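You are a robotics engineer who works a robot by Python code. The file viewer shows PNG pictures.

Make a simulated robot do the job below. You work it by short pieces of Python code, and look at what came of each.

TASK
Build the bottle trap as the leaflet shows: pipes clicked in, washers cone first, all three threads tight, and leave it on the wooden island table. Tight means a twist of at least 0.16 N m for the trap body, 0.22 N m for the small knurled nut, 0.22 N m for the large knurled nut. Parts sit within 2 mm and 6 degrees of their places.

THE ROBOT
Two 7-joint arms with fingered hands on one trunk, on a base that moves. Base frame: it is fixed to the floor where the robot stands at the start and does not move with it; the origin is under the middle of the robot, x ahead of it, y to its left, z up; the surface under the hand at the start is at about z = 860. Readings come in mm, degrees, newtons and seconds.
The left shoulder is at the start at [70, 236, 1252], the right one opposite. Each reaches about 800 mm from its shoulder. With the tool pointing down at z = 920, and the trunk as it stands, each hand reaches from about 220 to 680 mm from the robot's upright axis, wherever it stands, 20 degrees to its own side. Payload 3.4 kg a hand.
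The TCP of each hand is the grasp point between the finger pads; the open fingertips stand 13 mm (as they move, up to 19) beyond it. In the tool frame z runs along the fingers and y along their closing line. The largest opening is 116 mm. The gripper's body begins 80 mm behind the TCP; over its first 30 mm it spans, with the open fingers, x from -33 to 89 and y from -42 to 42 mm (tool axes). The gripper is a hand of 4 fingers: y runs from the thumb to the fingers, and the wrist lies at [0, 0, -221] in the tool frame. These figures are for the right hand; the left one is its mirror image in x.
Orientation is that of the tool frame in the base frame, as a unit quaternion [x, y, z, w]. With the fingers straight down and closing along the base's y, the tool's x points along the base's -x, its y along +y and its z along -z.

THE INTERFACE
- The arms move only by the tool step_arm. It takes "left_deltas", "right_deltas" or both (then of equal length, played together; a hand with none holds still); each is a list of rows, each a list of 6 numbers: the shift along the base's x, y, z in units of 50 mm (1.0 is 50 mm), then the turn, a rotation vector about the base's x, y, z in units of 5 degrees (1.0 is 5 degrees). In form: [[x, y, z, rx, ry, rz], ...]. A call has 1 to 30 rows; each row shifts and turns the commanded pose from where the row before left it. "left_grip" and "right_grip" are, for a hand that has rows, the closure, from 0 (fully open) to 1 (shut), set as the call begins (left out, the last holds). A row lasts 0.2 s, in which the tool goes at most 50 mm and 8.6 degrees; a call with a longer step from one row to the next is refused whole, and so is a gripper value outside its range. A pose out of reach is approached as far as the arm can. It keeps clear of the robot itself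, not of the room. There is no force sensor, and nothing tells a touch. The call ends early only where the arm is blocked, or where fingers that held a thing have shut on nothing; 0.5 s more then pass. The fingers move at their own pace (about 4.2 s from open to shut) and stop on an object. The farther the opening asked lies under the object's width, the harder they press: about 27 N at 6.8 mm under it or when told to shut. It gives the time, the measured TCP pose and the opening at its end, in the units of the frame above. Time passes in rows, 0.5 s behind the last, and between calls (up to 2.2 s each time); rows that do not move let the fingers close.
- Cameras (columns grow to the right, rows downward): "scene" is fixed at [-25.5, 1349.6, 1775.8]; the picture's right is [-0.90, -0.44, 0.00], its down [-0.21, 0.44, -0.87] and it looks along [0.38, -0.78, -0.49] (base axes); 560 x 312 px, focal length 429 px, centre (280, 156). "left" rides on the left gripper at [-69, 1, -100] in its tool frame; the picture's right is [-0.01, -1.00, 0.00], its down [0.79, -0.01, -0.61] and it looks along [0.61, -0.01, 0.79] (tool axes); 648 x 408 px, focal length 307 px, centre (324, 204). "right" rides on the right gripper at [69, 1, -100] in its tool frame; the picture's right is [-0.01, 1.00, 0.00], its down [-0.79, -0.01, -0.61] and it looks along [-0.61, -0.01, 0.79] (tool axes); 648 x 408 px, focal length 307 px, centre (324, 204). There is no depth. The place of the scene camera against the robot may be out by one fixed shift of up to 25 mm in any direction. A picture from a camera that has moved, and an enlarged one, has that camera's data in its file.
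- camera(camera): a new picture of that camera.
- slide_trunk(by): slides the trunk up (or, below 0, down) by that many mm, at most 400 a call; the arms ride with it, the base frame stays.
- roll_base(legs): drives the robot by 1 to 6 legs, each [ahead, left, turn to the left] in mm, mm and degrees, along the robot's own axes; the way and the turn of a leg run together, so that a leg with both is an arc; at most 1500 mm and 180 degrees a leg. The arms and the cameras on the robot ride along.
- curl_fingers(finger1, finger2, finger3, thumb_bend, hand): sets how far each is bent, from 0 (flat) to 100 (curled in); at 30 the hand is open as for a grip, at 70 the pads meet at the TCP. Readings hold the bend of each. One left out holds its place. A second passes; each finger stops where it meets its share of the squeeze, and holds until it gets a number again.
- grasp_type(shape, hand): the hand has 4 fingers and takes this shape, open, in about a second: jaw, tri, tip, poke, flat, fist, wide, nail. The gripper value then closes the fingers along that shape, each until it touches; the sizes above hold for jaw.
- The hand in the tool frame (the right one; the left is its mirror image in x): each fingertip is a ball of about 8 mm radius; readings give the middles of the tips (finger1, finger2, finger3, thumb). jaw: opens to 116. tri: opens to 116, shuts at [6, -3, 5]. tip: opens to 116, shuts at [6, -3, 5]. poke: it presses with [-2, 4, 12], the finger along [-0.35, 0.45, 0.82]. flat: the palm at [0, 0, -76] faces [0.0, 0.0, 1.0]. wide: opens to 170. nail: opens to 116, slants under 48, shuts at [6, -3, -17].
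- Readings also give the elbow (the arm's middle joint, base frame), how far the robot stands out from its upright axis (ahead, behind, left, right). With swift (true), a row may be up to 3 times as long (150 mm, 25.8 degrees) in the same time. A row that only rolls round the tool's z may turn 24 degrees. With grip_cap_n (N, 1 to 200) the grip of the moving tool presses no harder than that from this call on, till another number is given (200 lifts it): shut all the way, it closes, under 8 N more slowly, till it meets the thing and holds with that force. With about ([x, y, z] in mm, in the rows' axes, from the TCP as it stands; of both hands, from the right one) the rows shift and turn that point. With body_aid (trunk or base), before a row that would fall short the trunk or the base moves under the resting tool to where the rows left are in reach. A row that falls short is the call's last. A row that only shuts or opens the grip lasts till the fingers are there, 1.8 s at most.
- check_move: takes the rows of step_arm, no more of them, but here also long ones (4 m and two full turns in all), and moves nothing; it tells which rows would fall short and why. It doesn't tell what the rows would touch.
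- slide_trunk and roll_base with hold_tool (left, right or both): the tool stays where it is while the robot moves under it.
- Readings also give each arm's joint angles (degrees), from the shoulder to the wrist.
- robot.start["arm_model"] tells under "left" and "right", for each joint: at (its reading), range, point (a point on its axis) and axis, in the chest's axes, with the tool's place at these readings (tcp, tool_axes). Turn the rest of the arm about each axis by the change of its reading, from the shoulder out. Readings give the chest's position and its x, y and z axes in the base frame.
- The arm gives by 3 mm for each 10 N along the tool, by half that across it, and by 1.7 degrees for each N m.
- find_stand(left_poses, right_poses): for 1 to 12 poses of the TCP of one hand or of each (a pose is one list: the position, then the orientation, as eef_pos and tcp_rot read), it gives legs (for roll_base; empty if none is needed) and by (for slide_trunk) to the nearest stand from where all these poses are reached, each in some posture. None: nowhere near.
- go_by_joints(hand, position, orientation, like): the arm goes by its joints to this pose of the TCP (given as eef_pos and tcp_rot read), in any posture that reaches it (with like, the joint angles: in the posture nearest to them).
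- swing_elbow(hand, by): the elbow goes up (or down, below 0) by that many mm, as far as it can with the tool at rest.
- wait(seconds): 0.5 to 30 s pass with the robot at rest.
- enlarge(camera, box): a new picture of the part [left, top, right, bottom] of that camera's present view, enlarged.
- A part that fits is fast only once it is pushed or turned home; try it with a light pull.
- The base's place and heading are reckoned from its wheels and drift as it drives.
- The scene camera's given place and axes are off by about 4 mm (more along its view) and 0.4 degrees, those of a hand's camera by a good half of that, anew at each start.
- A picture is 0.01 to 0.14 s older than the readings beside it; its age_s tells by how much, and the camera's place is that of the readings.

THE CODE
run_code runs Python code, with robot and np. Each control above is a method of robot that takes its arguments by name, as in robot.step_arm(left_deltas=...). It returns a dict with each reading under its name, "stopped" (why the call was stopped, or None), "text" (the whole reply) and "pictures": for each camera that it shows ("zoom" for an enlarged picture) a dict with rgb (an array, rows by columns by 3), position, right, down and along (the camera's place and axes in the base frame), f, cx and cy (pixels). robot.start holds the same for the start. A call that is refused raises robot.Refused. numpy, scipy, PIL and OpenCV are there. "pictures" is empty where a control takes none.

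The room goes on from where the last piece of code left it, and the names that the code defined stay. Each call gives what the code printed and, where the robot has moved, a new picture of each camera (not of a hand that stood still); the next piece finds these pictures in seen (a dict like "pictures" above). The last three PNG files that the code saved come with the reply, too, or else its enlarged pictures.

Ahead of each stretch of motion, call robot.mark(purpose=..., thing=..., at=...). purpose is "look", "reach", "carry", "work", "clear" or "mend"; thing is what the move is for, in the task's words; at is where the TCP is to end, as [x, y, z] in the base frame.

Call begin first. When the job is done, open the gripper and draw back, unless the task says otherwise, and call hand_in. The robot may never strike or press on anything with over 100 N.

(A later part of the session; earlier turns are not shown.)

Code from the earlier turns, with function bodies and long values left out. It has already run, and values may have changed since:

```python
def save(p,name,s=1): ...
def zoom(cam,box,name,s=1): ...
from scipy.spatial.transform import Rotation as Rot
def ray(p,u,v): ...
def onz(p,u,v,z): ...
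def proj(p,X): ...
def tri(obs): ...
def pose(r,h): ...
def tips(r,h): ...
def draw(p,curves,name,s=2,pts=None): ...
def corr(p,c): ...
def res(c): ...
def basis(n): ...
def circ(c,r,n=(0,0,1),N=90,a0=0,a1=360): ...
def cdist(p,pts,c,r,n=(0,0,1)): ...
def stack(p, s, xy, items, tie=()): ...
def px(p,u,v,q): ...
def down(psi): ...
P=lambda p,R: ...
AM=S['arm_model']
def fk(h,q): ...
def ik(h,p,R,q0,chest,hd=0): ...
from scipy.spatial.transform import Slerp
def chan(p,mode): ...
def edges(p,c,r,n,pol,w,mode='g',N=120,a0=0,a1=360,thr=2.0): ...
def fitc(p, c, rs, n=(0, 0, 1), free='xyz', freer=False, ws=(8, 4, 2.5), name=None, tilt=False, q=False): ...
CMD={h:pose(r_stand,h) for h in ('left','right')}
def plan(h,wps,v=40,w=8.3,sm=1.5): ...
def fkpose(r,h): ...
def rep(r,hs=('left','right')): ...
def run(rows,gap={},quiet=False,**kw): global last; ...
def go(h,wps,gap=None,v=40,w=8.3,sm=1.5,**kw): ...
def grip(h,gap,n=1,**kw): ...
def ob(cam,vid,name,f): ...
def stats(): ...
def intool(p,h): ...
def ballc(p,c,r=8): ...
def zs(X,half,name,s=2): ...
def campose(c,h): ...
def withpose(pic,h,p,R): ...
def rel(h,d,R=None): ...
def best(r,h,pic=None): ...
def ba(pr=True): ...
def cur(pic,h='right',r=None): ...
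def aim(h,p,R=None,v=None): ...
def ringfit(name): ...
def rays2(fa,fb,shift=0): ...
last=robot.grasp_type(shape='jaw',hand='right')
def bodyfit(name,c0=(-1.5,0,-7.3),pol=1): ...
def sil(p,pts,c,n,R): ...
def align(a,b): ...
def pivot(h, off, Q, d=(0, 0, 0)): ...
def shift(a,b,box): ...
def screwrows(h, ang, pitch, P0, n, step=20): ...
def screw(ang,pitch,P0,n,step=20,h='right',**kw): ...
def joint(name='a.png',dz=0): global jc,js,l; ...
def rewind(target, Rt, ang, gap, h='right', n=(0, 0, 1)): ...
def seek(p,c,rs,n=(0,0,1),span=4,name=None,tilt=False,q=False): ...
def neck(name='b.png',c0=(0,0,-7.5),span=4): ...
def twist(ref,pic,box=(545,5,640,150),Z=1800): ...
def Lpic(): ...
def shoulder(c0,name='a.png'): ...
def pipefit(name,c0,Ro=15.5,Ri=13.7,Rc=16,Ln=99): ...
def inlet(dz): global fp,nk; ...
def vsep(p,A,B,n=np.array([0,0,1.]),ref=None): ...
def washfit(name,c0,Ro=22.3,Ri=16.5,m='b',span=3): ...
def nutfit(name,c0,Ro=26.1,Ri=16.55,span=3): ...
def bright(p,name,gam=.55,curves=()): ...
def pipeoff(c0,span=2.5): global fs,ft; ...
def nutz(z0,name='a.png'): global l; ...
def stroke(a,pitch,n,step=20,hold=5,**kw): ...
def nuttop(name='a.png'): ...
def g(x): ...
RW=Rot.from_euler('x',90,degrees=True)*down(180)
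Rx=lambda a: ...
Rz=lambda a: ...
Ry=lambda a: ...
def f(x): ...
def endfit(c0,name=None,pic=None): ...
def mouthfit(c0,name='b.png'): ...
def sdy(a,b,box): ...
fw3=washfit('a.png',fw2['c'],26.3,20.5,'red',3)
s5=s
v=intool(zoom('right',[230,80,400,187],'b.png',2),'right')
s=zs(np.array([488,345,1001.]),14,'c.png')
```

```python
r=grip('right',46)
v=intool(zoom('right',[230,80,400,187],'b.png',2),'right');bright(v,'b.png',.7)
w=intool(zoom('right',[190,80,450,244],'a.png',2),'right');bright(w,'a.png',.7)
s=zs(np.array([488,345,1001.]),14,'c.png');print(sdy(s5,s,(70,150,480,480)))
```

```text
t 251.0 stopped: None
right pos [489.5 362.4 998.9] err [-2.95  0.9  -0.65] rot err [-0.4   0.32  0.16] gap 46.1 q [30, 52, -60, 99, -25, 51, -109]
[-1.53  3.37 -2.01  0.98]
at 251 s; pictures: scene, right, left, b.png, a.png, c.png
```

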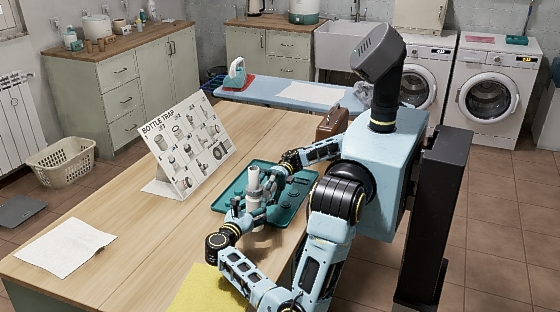

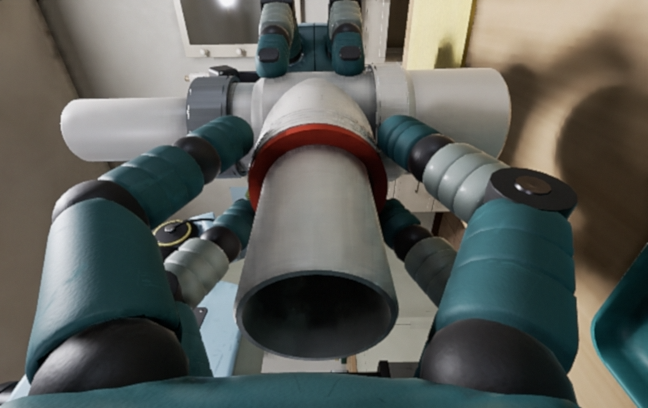

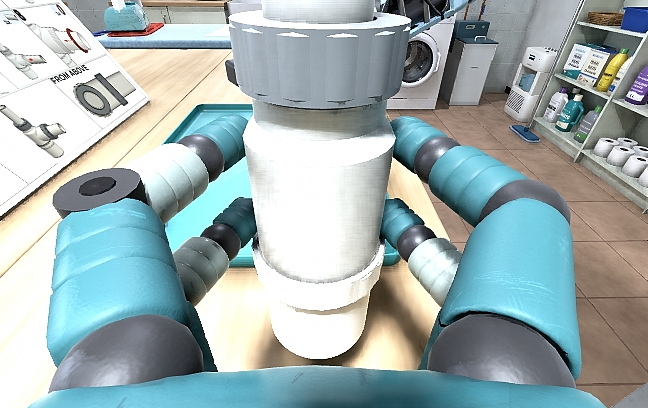

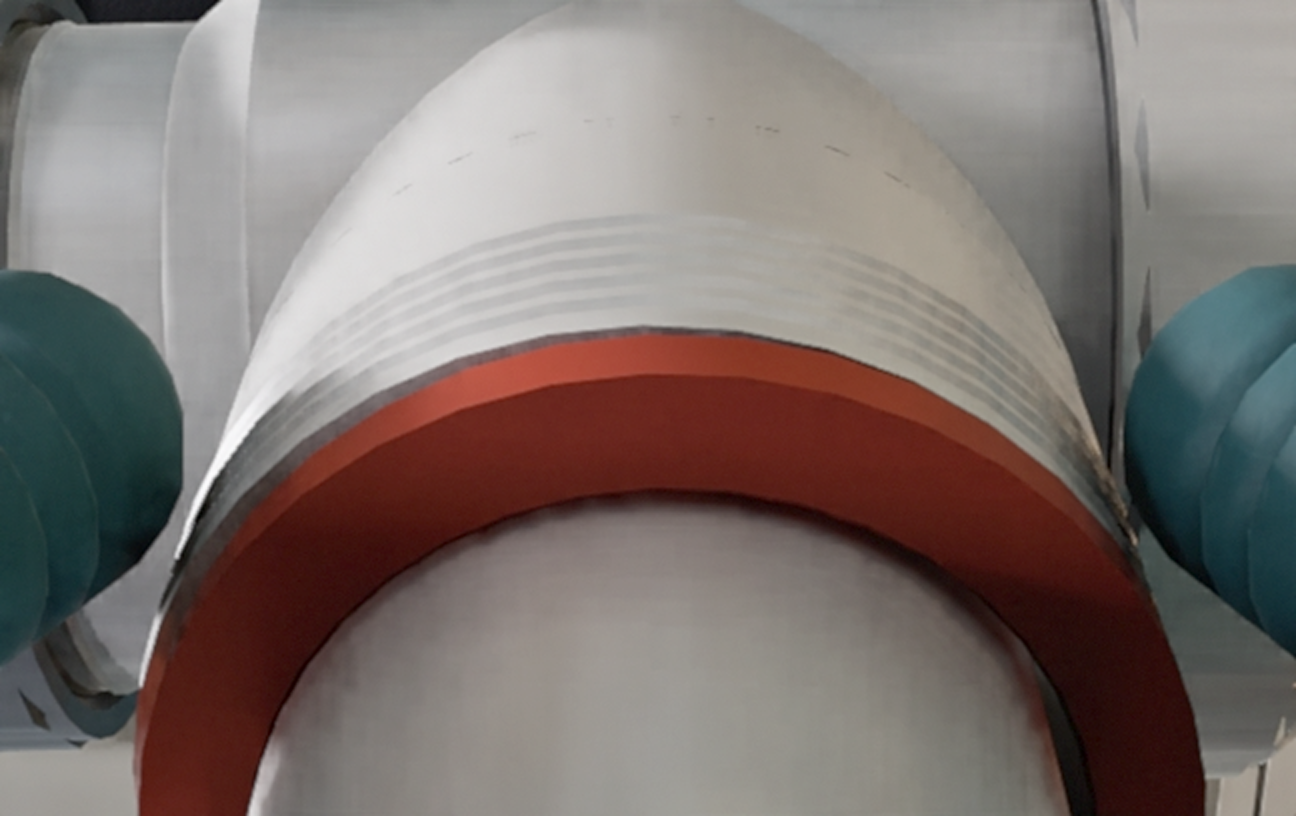

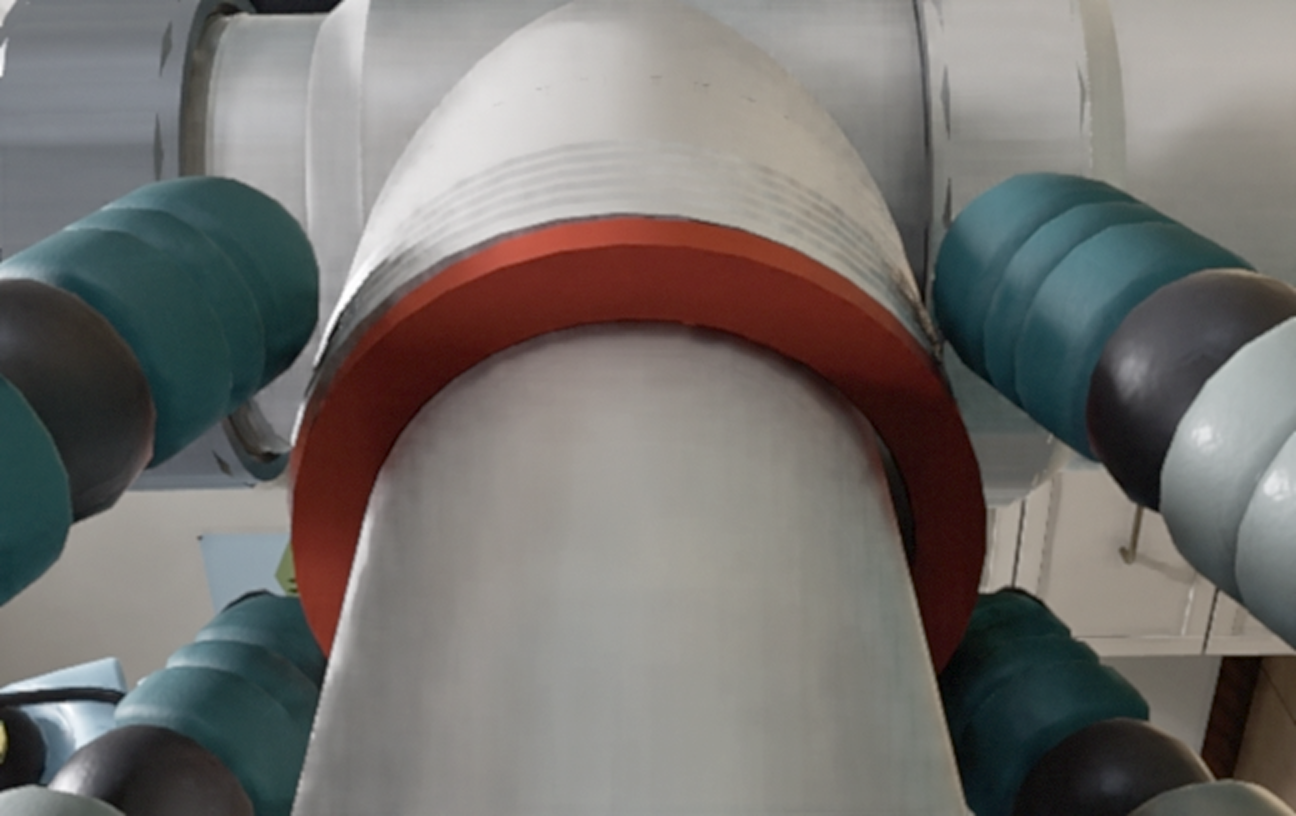

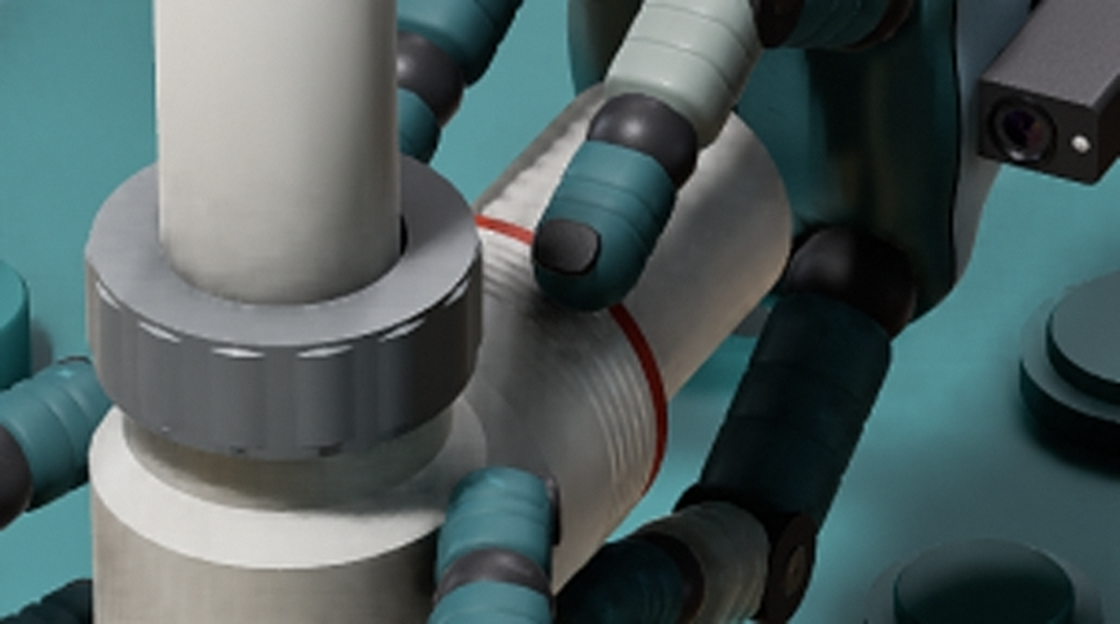

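```python
print(best(last,'right',seen['right'])[0], CMD['right'][0])
rows=plan('right',[rel('right',[0,-20,0])+(12,),([492,278,999.6],RW,22),([525,200,985],Rx(50)*down(180)),([563.2,128,935],down(180)),([563.2,127.5,906],None,16)])
print(len(rows),robot.check_move(right_deltas=rows)['text'][:60])
robot.mark(purpose='reach',thing='large knurled nut',at=[561.3,128,905])
r=run({'right':rows},{'right':60})
fn0=nutfit('a.png',[0,0,22],30.1,20.5,4)
s=zs(np.array([488,345,1001.]),14,'c.png')
```

```text
[489.51 361.94 998.92] [492.45 361.5  999.55]
19 every row is in reach
right fingertips at the last pose, as 
t 255.3 stopped: None
right pos [561.7 126.9 905.2] err [-1.5 -0.6 -0.8] rot err [ 0.    0.23 -0.23] gap 60.3 q [65, 56, -79, 96, -105, 82, -50]
c [ 0.8  -1.9  22.53] r [30.1 20.5] ('n', [0.013, 0.002, 1.0]) pts [114, 117] med 0.47
at 255 s; pictures: scene, right, a.png, c.png
```

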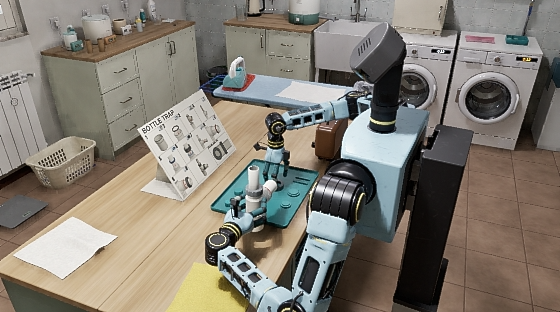

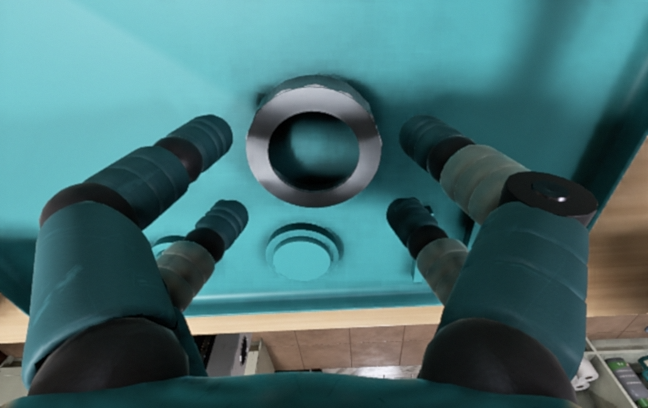

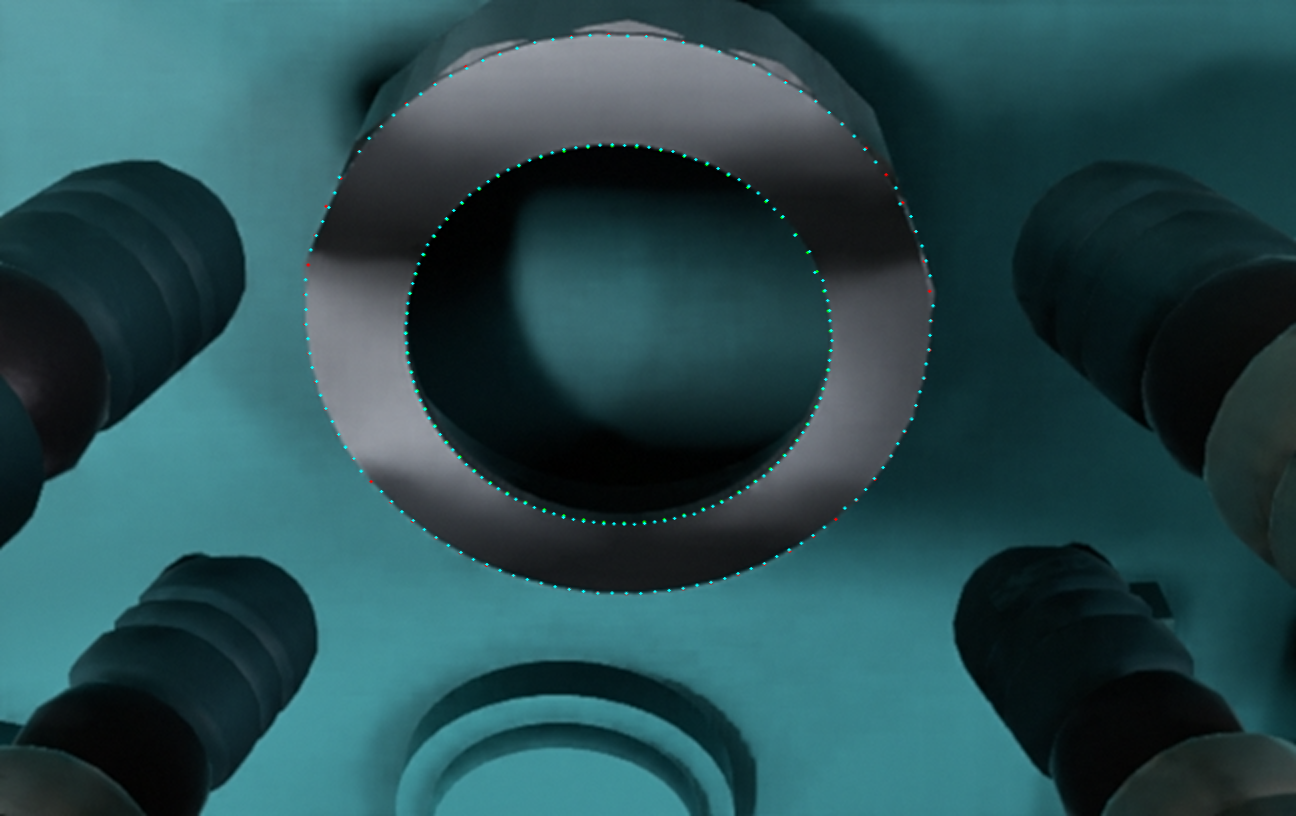

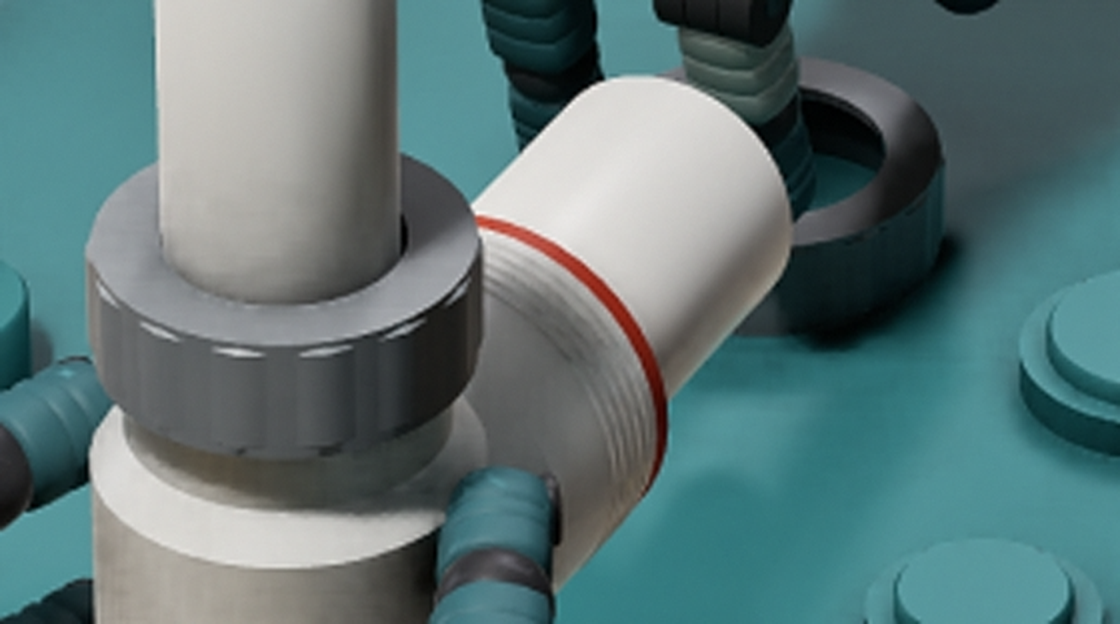

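```python
robot.mark(purpose='reach',thing='large knurled nut',at=[562,128.5,880.5])
r=go('right',[rel('right',[0.8,1.8,-10])+(7,),rel('right',[0.8,1.8,-24.7])+(5,)])
fn1=nutfit('b.png',[0,-.3,-2.4],30.1,20.5,3)
if np.linalg.norm(fn1['c']-[0,-.3,-2.5])<1.6:
    r=grip('right',0,grip_cap_n=13)
    fn2=nutfit('a.png',fn1['c'],30.1,20.5,3);print(r['right_fingertips'])
```

```text
t 256.9 stopped: None
right pos [561.4 129.5 878.9] err [-2.6  0.2 -2.4] rot err [ 0.    0.23 -0.23] gap 60.3 q [62, 54, -80, 94, -107, 79, -50]
c [ 1.09  1.16 -3.78] r [30.1 20.5] ('n', [0.011, -0.004, 1.0]) pts [110, 120] med 0.48
at 257 s; pictures: scene, right, b.png
```

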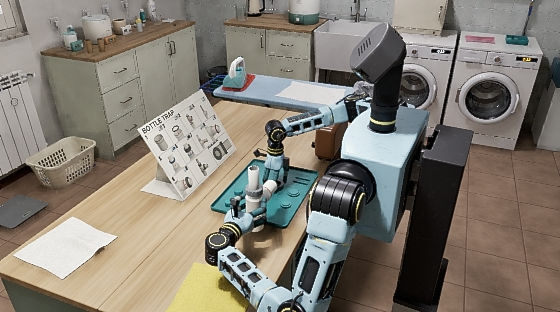

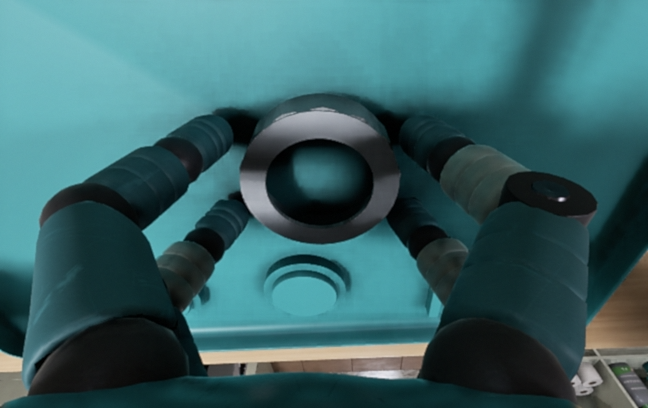

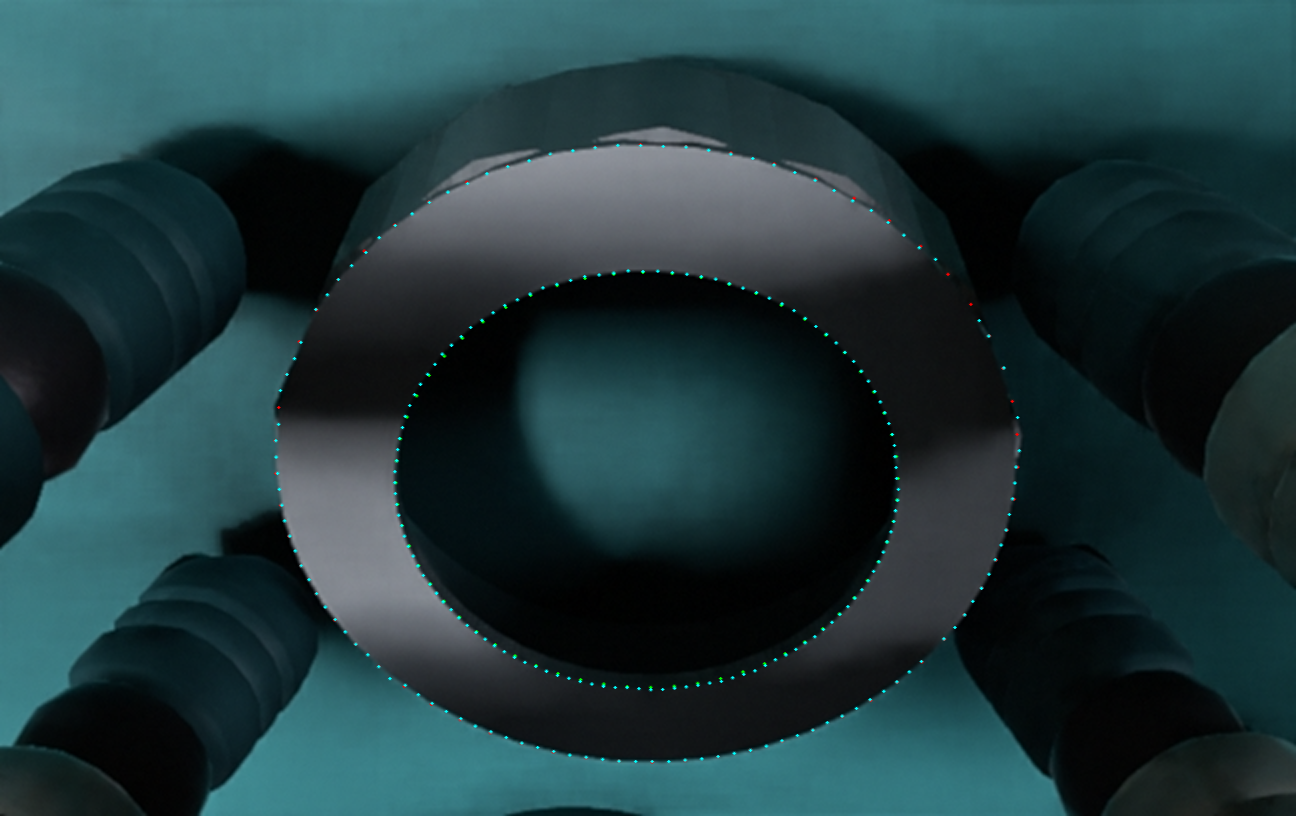

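```python
r=run({'right':[[1.0/50,-1.2/50,1.0/50,0,0,0]]+[[0.]*6]*4},{'right':0},grip_cap_n=13)
fn2=nutfit('a.png',[0,0,-2.8],30.1,20.5,3);print(r['right_fingertips'])
RN=Ry(-50)*RW
wps=[rel('right',[0,0,25])+(12,),([525,195,985],Slerp([0,1],Rot.concatenate([down(180),RN]))(.55)),([491.7,255,999.8],RN),([491.7,276,999.8],RN,12)]
rows=plan('right',wps);print(len(rows),robot.check_move(right_deltas=rows)['text'][:300])
print(ik('right',[491.7,276,999.8],RN,[28,61,-57,95,-19,62,-150],np.array([89,407.5,1251]),-.9),AM['right']['range'])
```

```text
t 258.3 stopped: None
right pos [561.9 128.  882.5] err [-3.1 -0.1  0.2] rot err [ 0.    0.23 -0.23] gap 43.6 q [63, 54, -80, 94, -107, 79, -50]
c [ 0.08 -0.25 -3.03] r [30.1 20.5] ('n', [0.02, -0.002, 1.0]) pts [102, 119] med 0.51
[[19.2, 29.0, 5.4], [-18.6, 29.6, 5.3], [-19.1, -29.9, 5.5], [19.7, -29.3, 4.5]]
18 every row is in reach
right fingertips at the last pose, as now bent (base frame): [[523.0, 281.0, 995.0], [499.0, 281.0, 965.0], [454.0, 281.0, 1003.0], [479.0, 280.0, 1032.0]]
(array([  27.99,   60.45,  -56.76,   93.41,  -18.22,   63.18, -163.5 ]), np.float64(0.0005903529841110631), array([ 235.56,  -58.13, 1120.9 ])) [[-66.0, 170.0], [-23.0, 147.0], [-147.0, 147.0], [2.0, 144.0], [-164.0, 164.0], [-115.0, 115.0], [-172.0, 172.0]]
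at 258 s; pictures: scene, right, a.png
```

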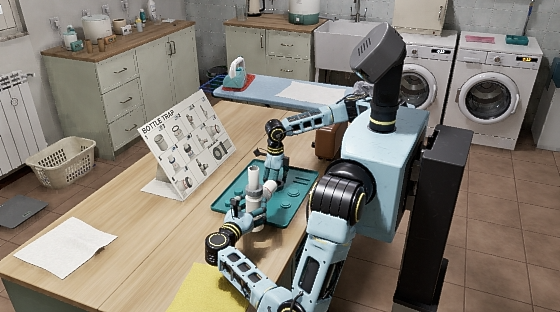

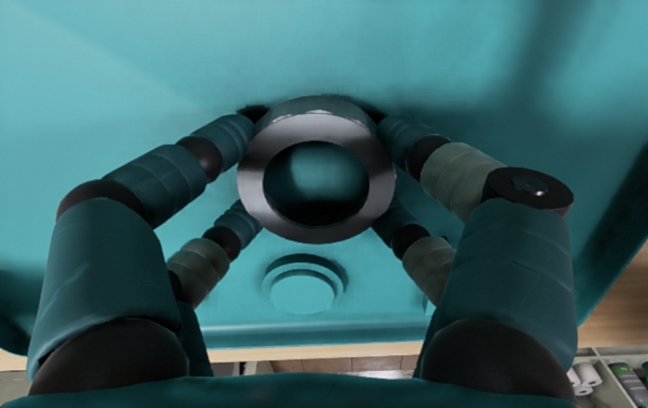

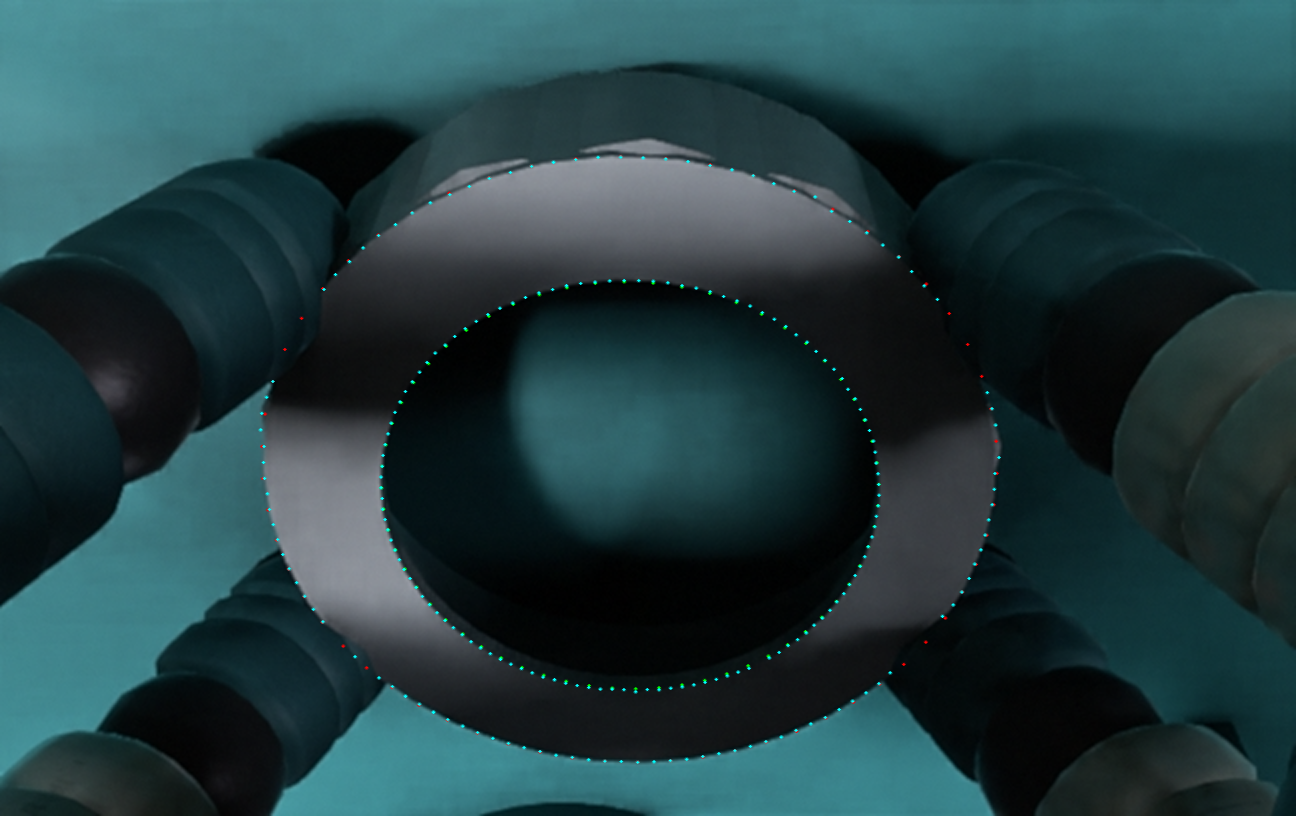

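```python
RN=Ry(-48)*RW
robot.mark(purpose='carry',thing='large knurled nut',at=[489,285,999])
wps=[rel('right',[0,0,25])+(12,),([525,195,985],Slerp([0,1],Rot.concatenate([down(180),RN]))(.55)),([491.7,258,999.8],RN),([491.7,285,999.8],RN,12)]
r=go('right',wps)
fn3=nutfit('a.png',fn2['c'],30.1,20.5,3)
v=intool(zoom('right',[210,50,430,189],'b.png',2),'right'); bright(v,'b.png',.7,[circ([0,0,18],19.5),circ([0,0,18],17.7),circ([0,0,70],26.3)])
s=zs(np.array([488,310,1001.]),22,'c.png')
```

```text
t 262.4 stopped: None
right pos [490.4 285.  999.4] err [-1.3  0.  -0.4] rot err [-0.07  0.27 -0.03] gap 43.6 q [30, 61, -60, 95, -17, 61, -163]
c [-0.28 -0.13 -2.57] r [30.1 20.5] ('n', [0.012, -0.003, 1.0]) pts [103, 107] med 0.67
at 262 s; pictures: scene, right, a.png, b.png, c.png
```

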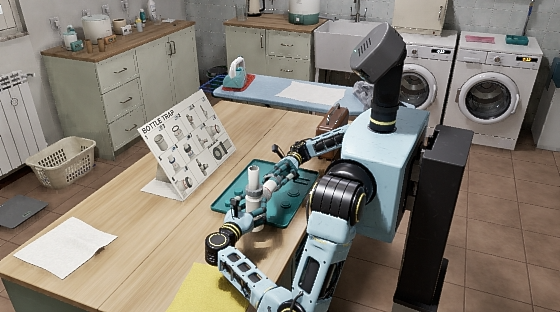

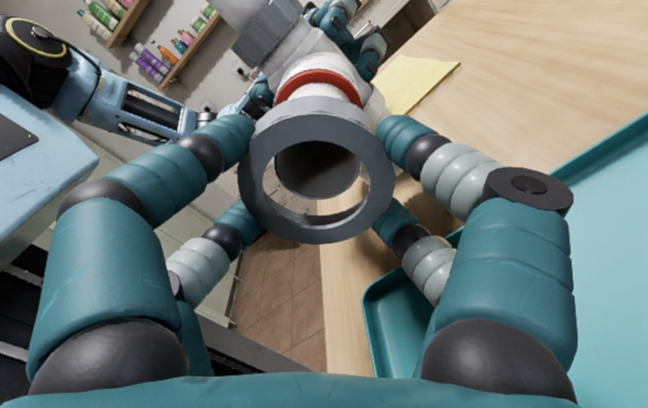

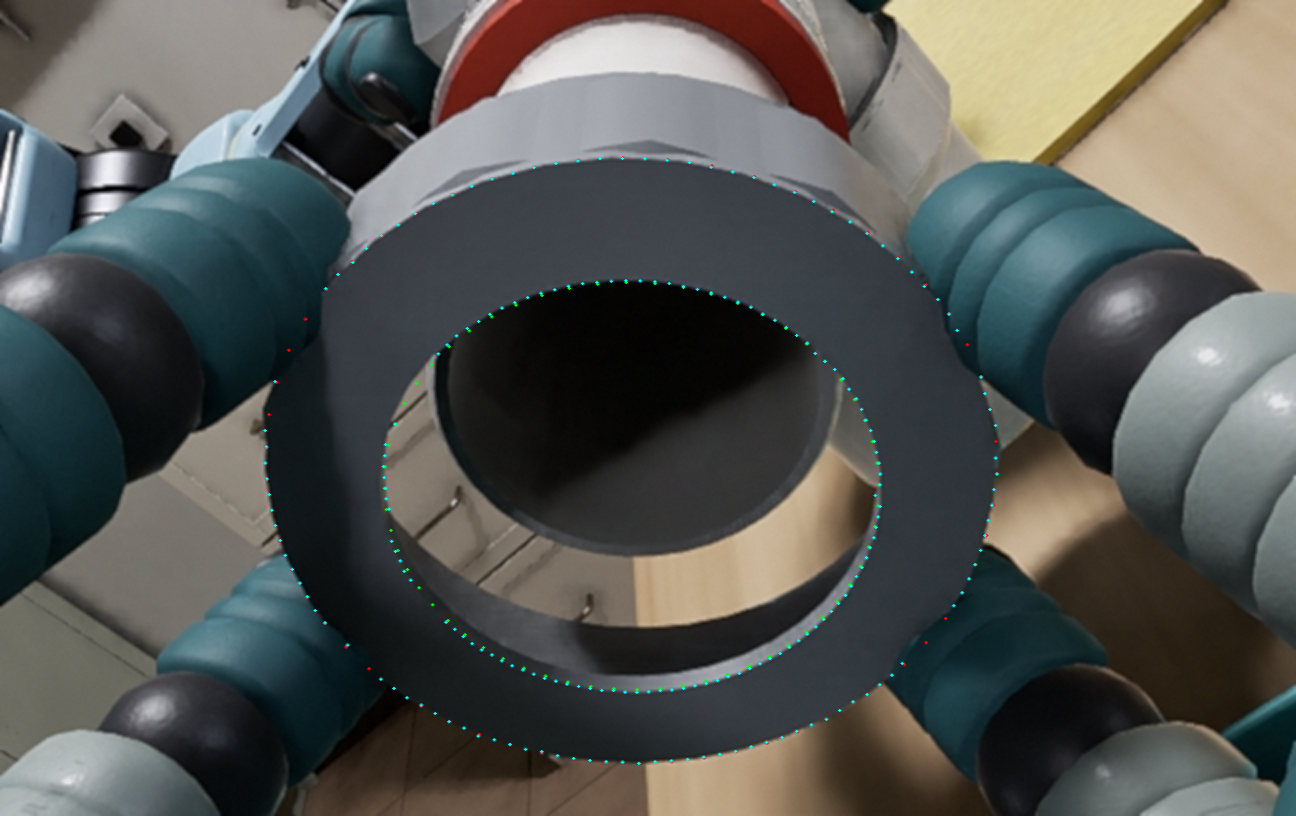

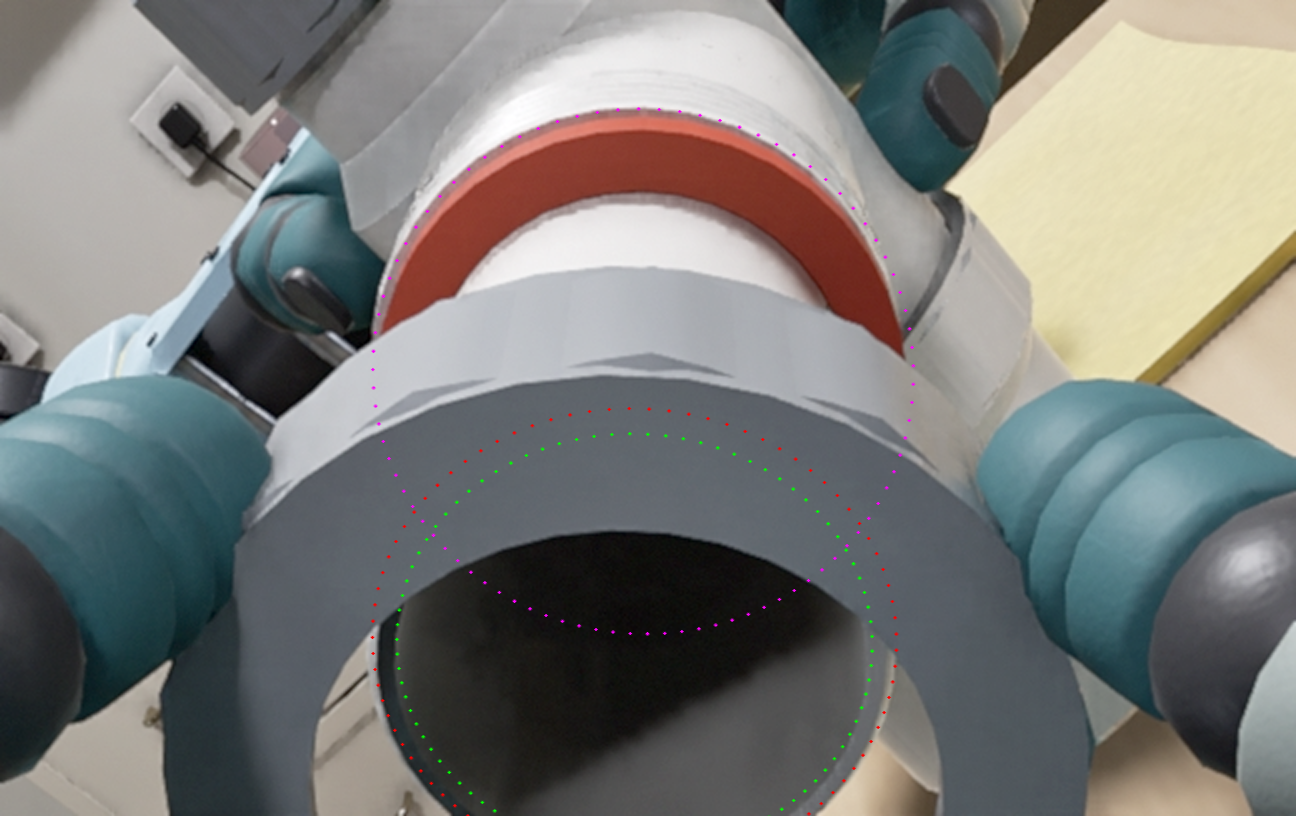

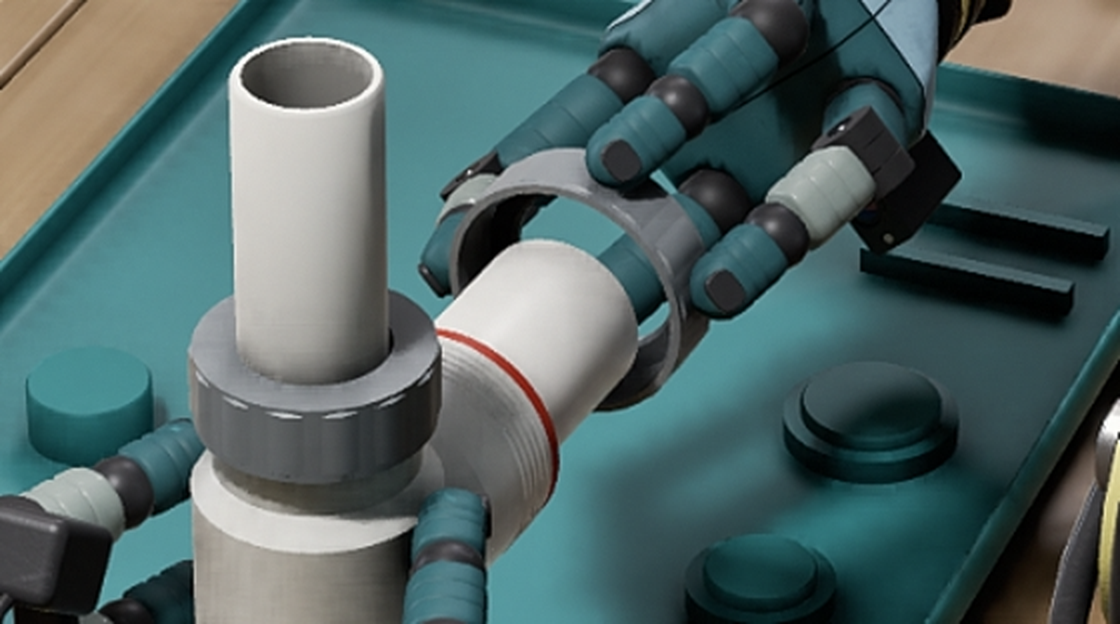

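```python
ww=seek(v,[-1.5,0,70],[(26.3,0,0,'red',-30,30),(20.5,0,0,'red',-50,50),(26.3,3.5,0,'red',-70,70)],name='b.png',span=3)
pe=seek(fn3['p'],[-1,0,18],[(19.5,0,0,'r',115,245),(17.7,0,0,'r',100,260)],name='a.png',span=3)
for z in (17,18,19): fitc(fn3['p'],[pe['c'][0]-(z-pe['c'][2])*.7,pe['c'][1],z],[(19.5,0,0,'r',115,245),(17.7,0,0,'r',100,260)],free='xy')
bp,bR=best(last,'right',seen['right']);print(bp,bp+bR.apply(pe['c']),bp+bR.apply(ww['c']))
```

```text
c [-2.27 -0.28 73.7 ] r [26.3 20.5 26.3]  pts [2, 120, 120] med 0.26
c [-1.89 -0.35 19.05] r [19.5 17.7]  pts [119, 99] med 0.45
c [-0.34 -0.4  17.  ] r [19.5 17.7]  pts [120, 111] med 0.56
c [-1.09 -0.39 18.  ] r [19.5 17.7]  pts [119, 111] med 0.58
c [-1.86 -0.35 19.  ] r [19.5 17.7]  pts [119, 110] med 0.49
[490.49 284.46 999.79] [488.99 303.51 998.59] [488.87 358.16 998.17]
at 262 s; pictures: b.png, a.png
```

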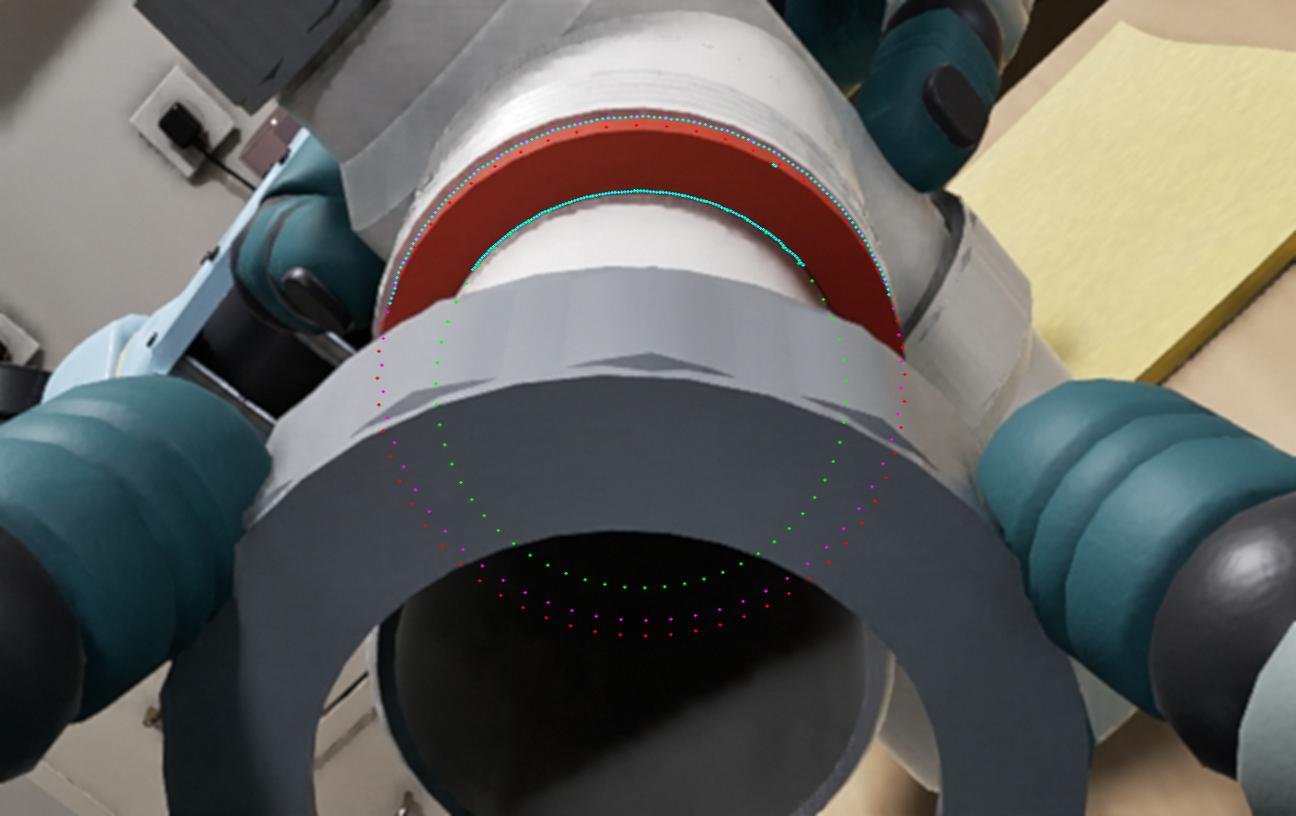

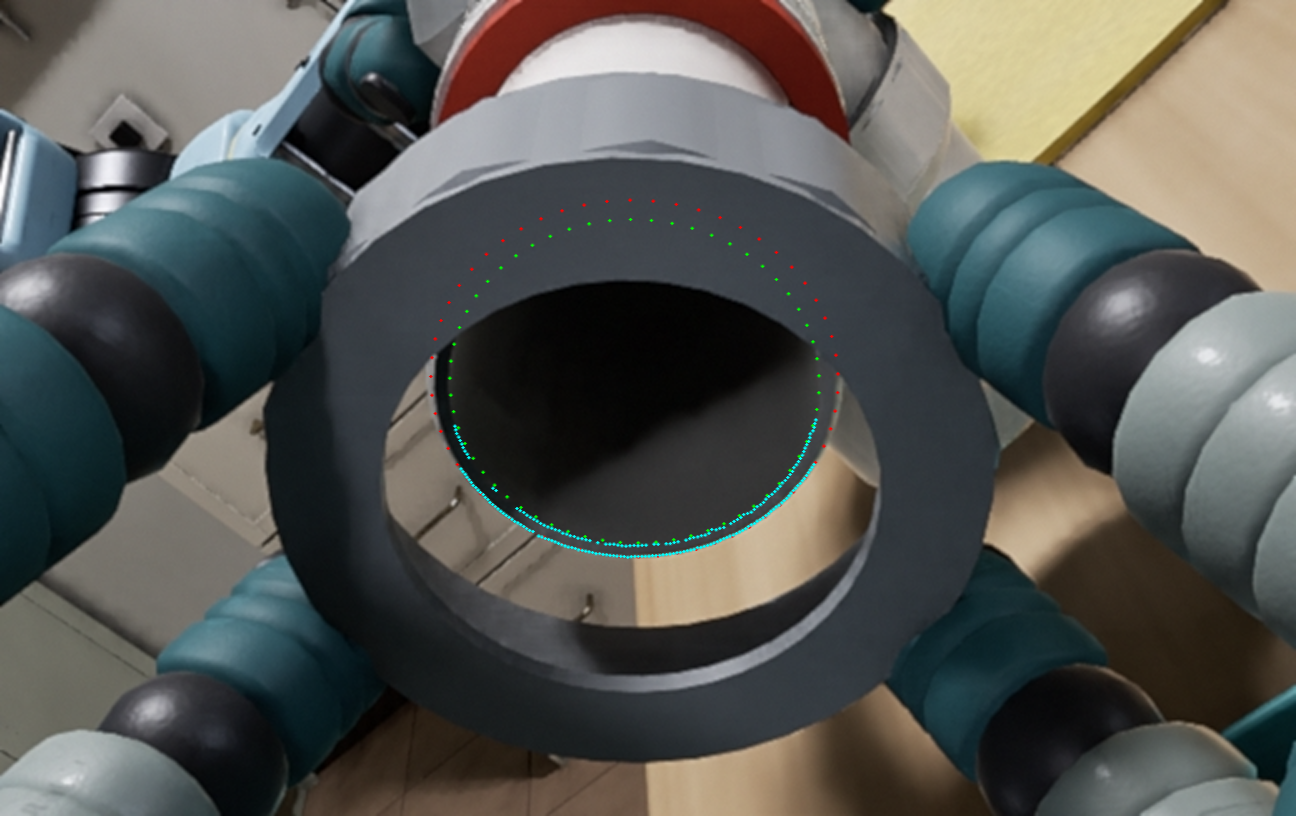

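```python
robot.mark(purpose='work',thing='large knurled nut',at=[489,347,999])
r=go('right',[rel('right',[-0.5,12,-1.0])+(6,),rel('right',[-0.5,30,-0.9])+(4,)])
fn4=seek(intool(zoom('right',[180,80,460,256],'a.png',2),'right'),fn3['c'],[(30.1,0,0,'r')],span=2,tilt=False)
pe=seek(fn4['p'],[0,0,-11.5],[(19.5,0,0,'r'),(17.7,0,0,'r')],name='a.png',span=3)
v=intool(zoom('right',[210,50,430,189],'b.png',2),'right'); bright(v,'b.png',.7,[circ([0,0,44.8],26.4)])
s=zs(np.array([488,345,1001.]),22,'c.png')
```

```text
t 264.7 stopped: None
right pos [489.  314.5 996.7] err [-2.2 -0.5 -2.2] rot err [-0.14  0.27  0.12] gap 43.6 q [30, 58, -61, 97, -19, 57, -161]
c [-0.69 -0.15 -2.04] r [30.1]  pts [93] med 0.47
c [ -0.51  -0.7  -11.28] r [19.5 17.7]  pts [93, 104] med 0.52
at 265 s; pictures: scene, right, a.png, b.png, c.png
```

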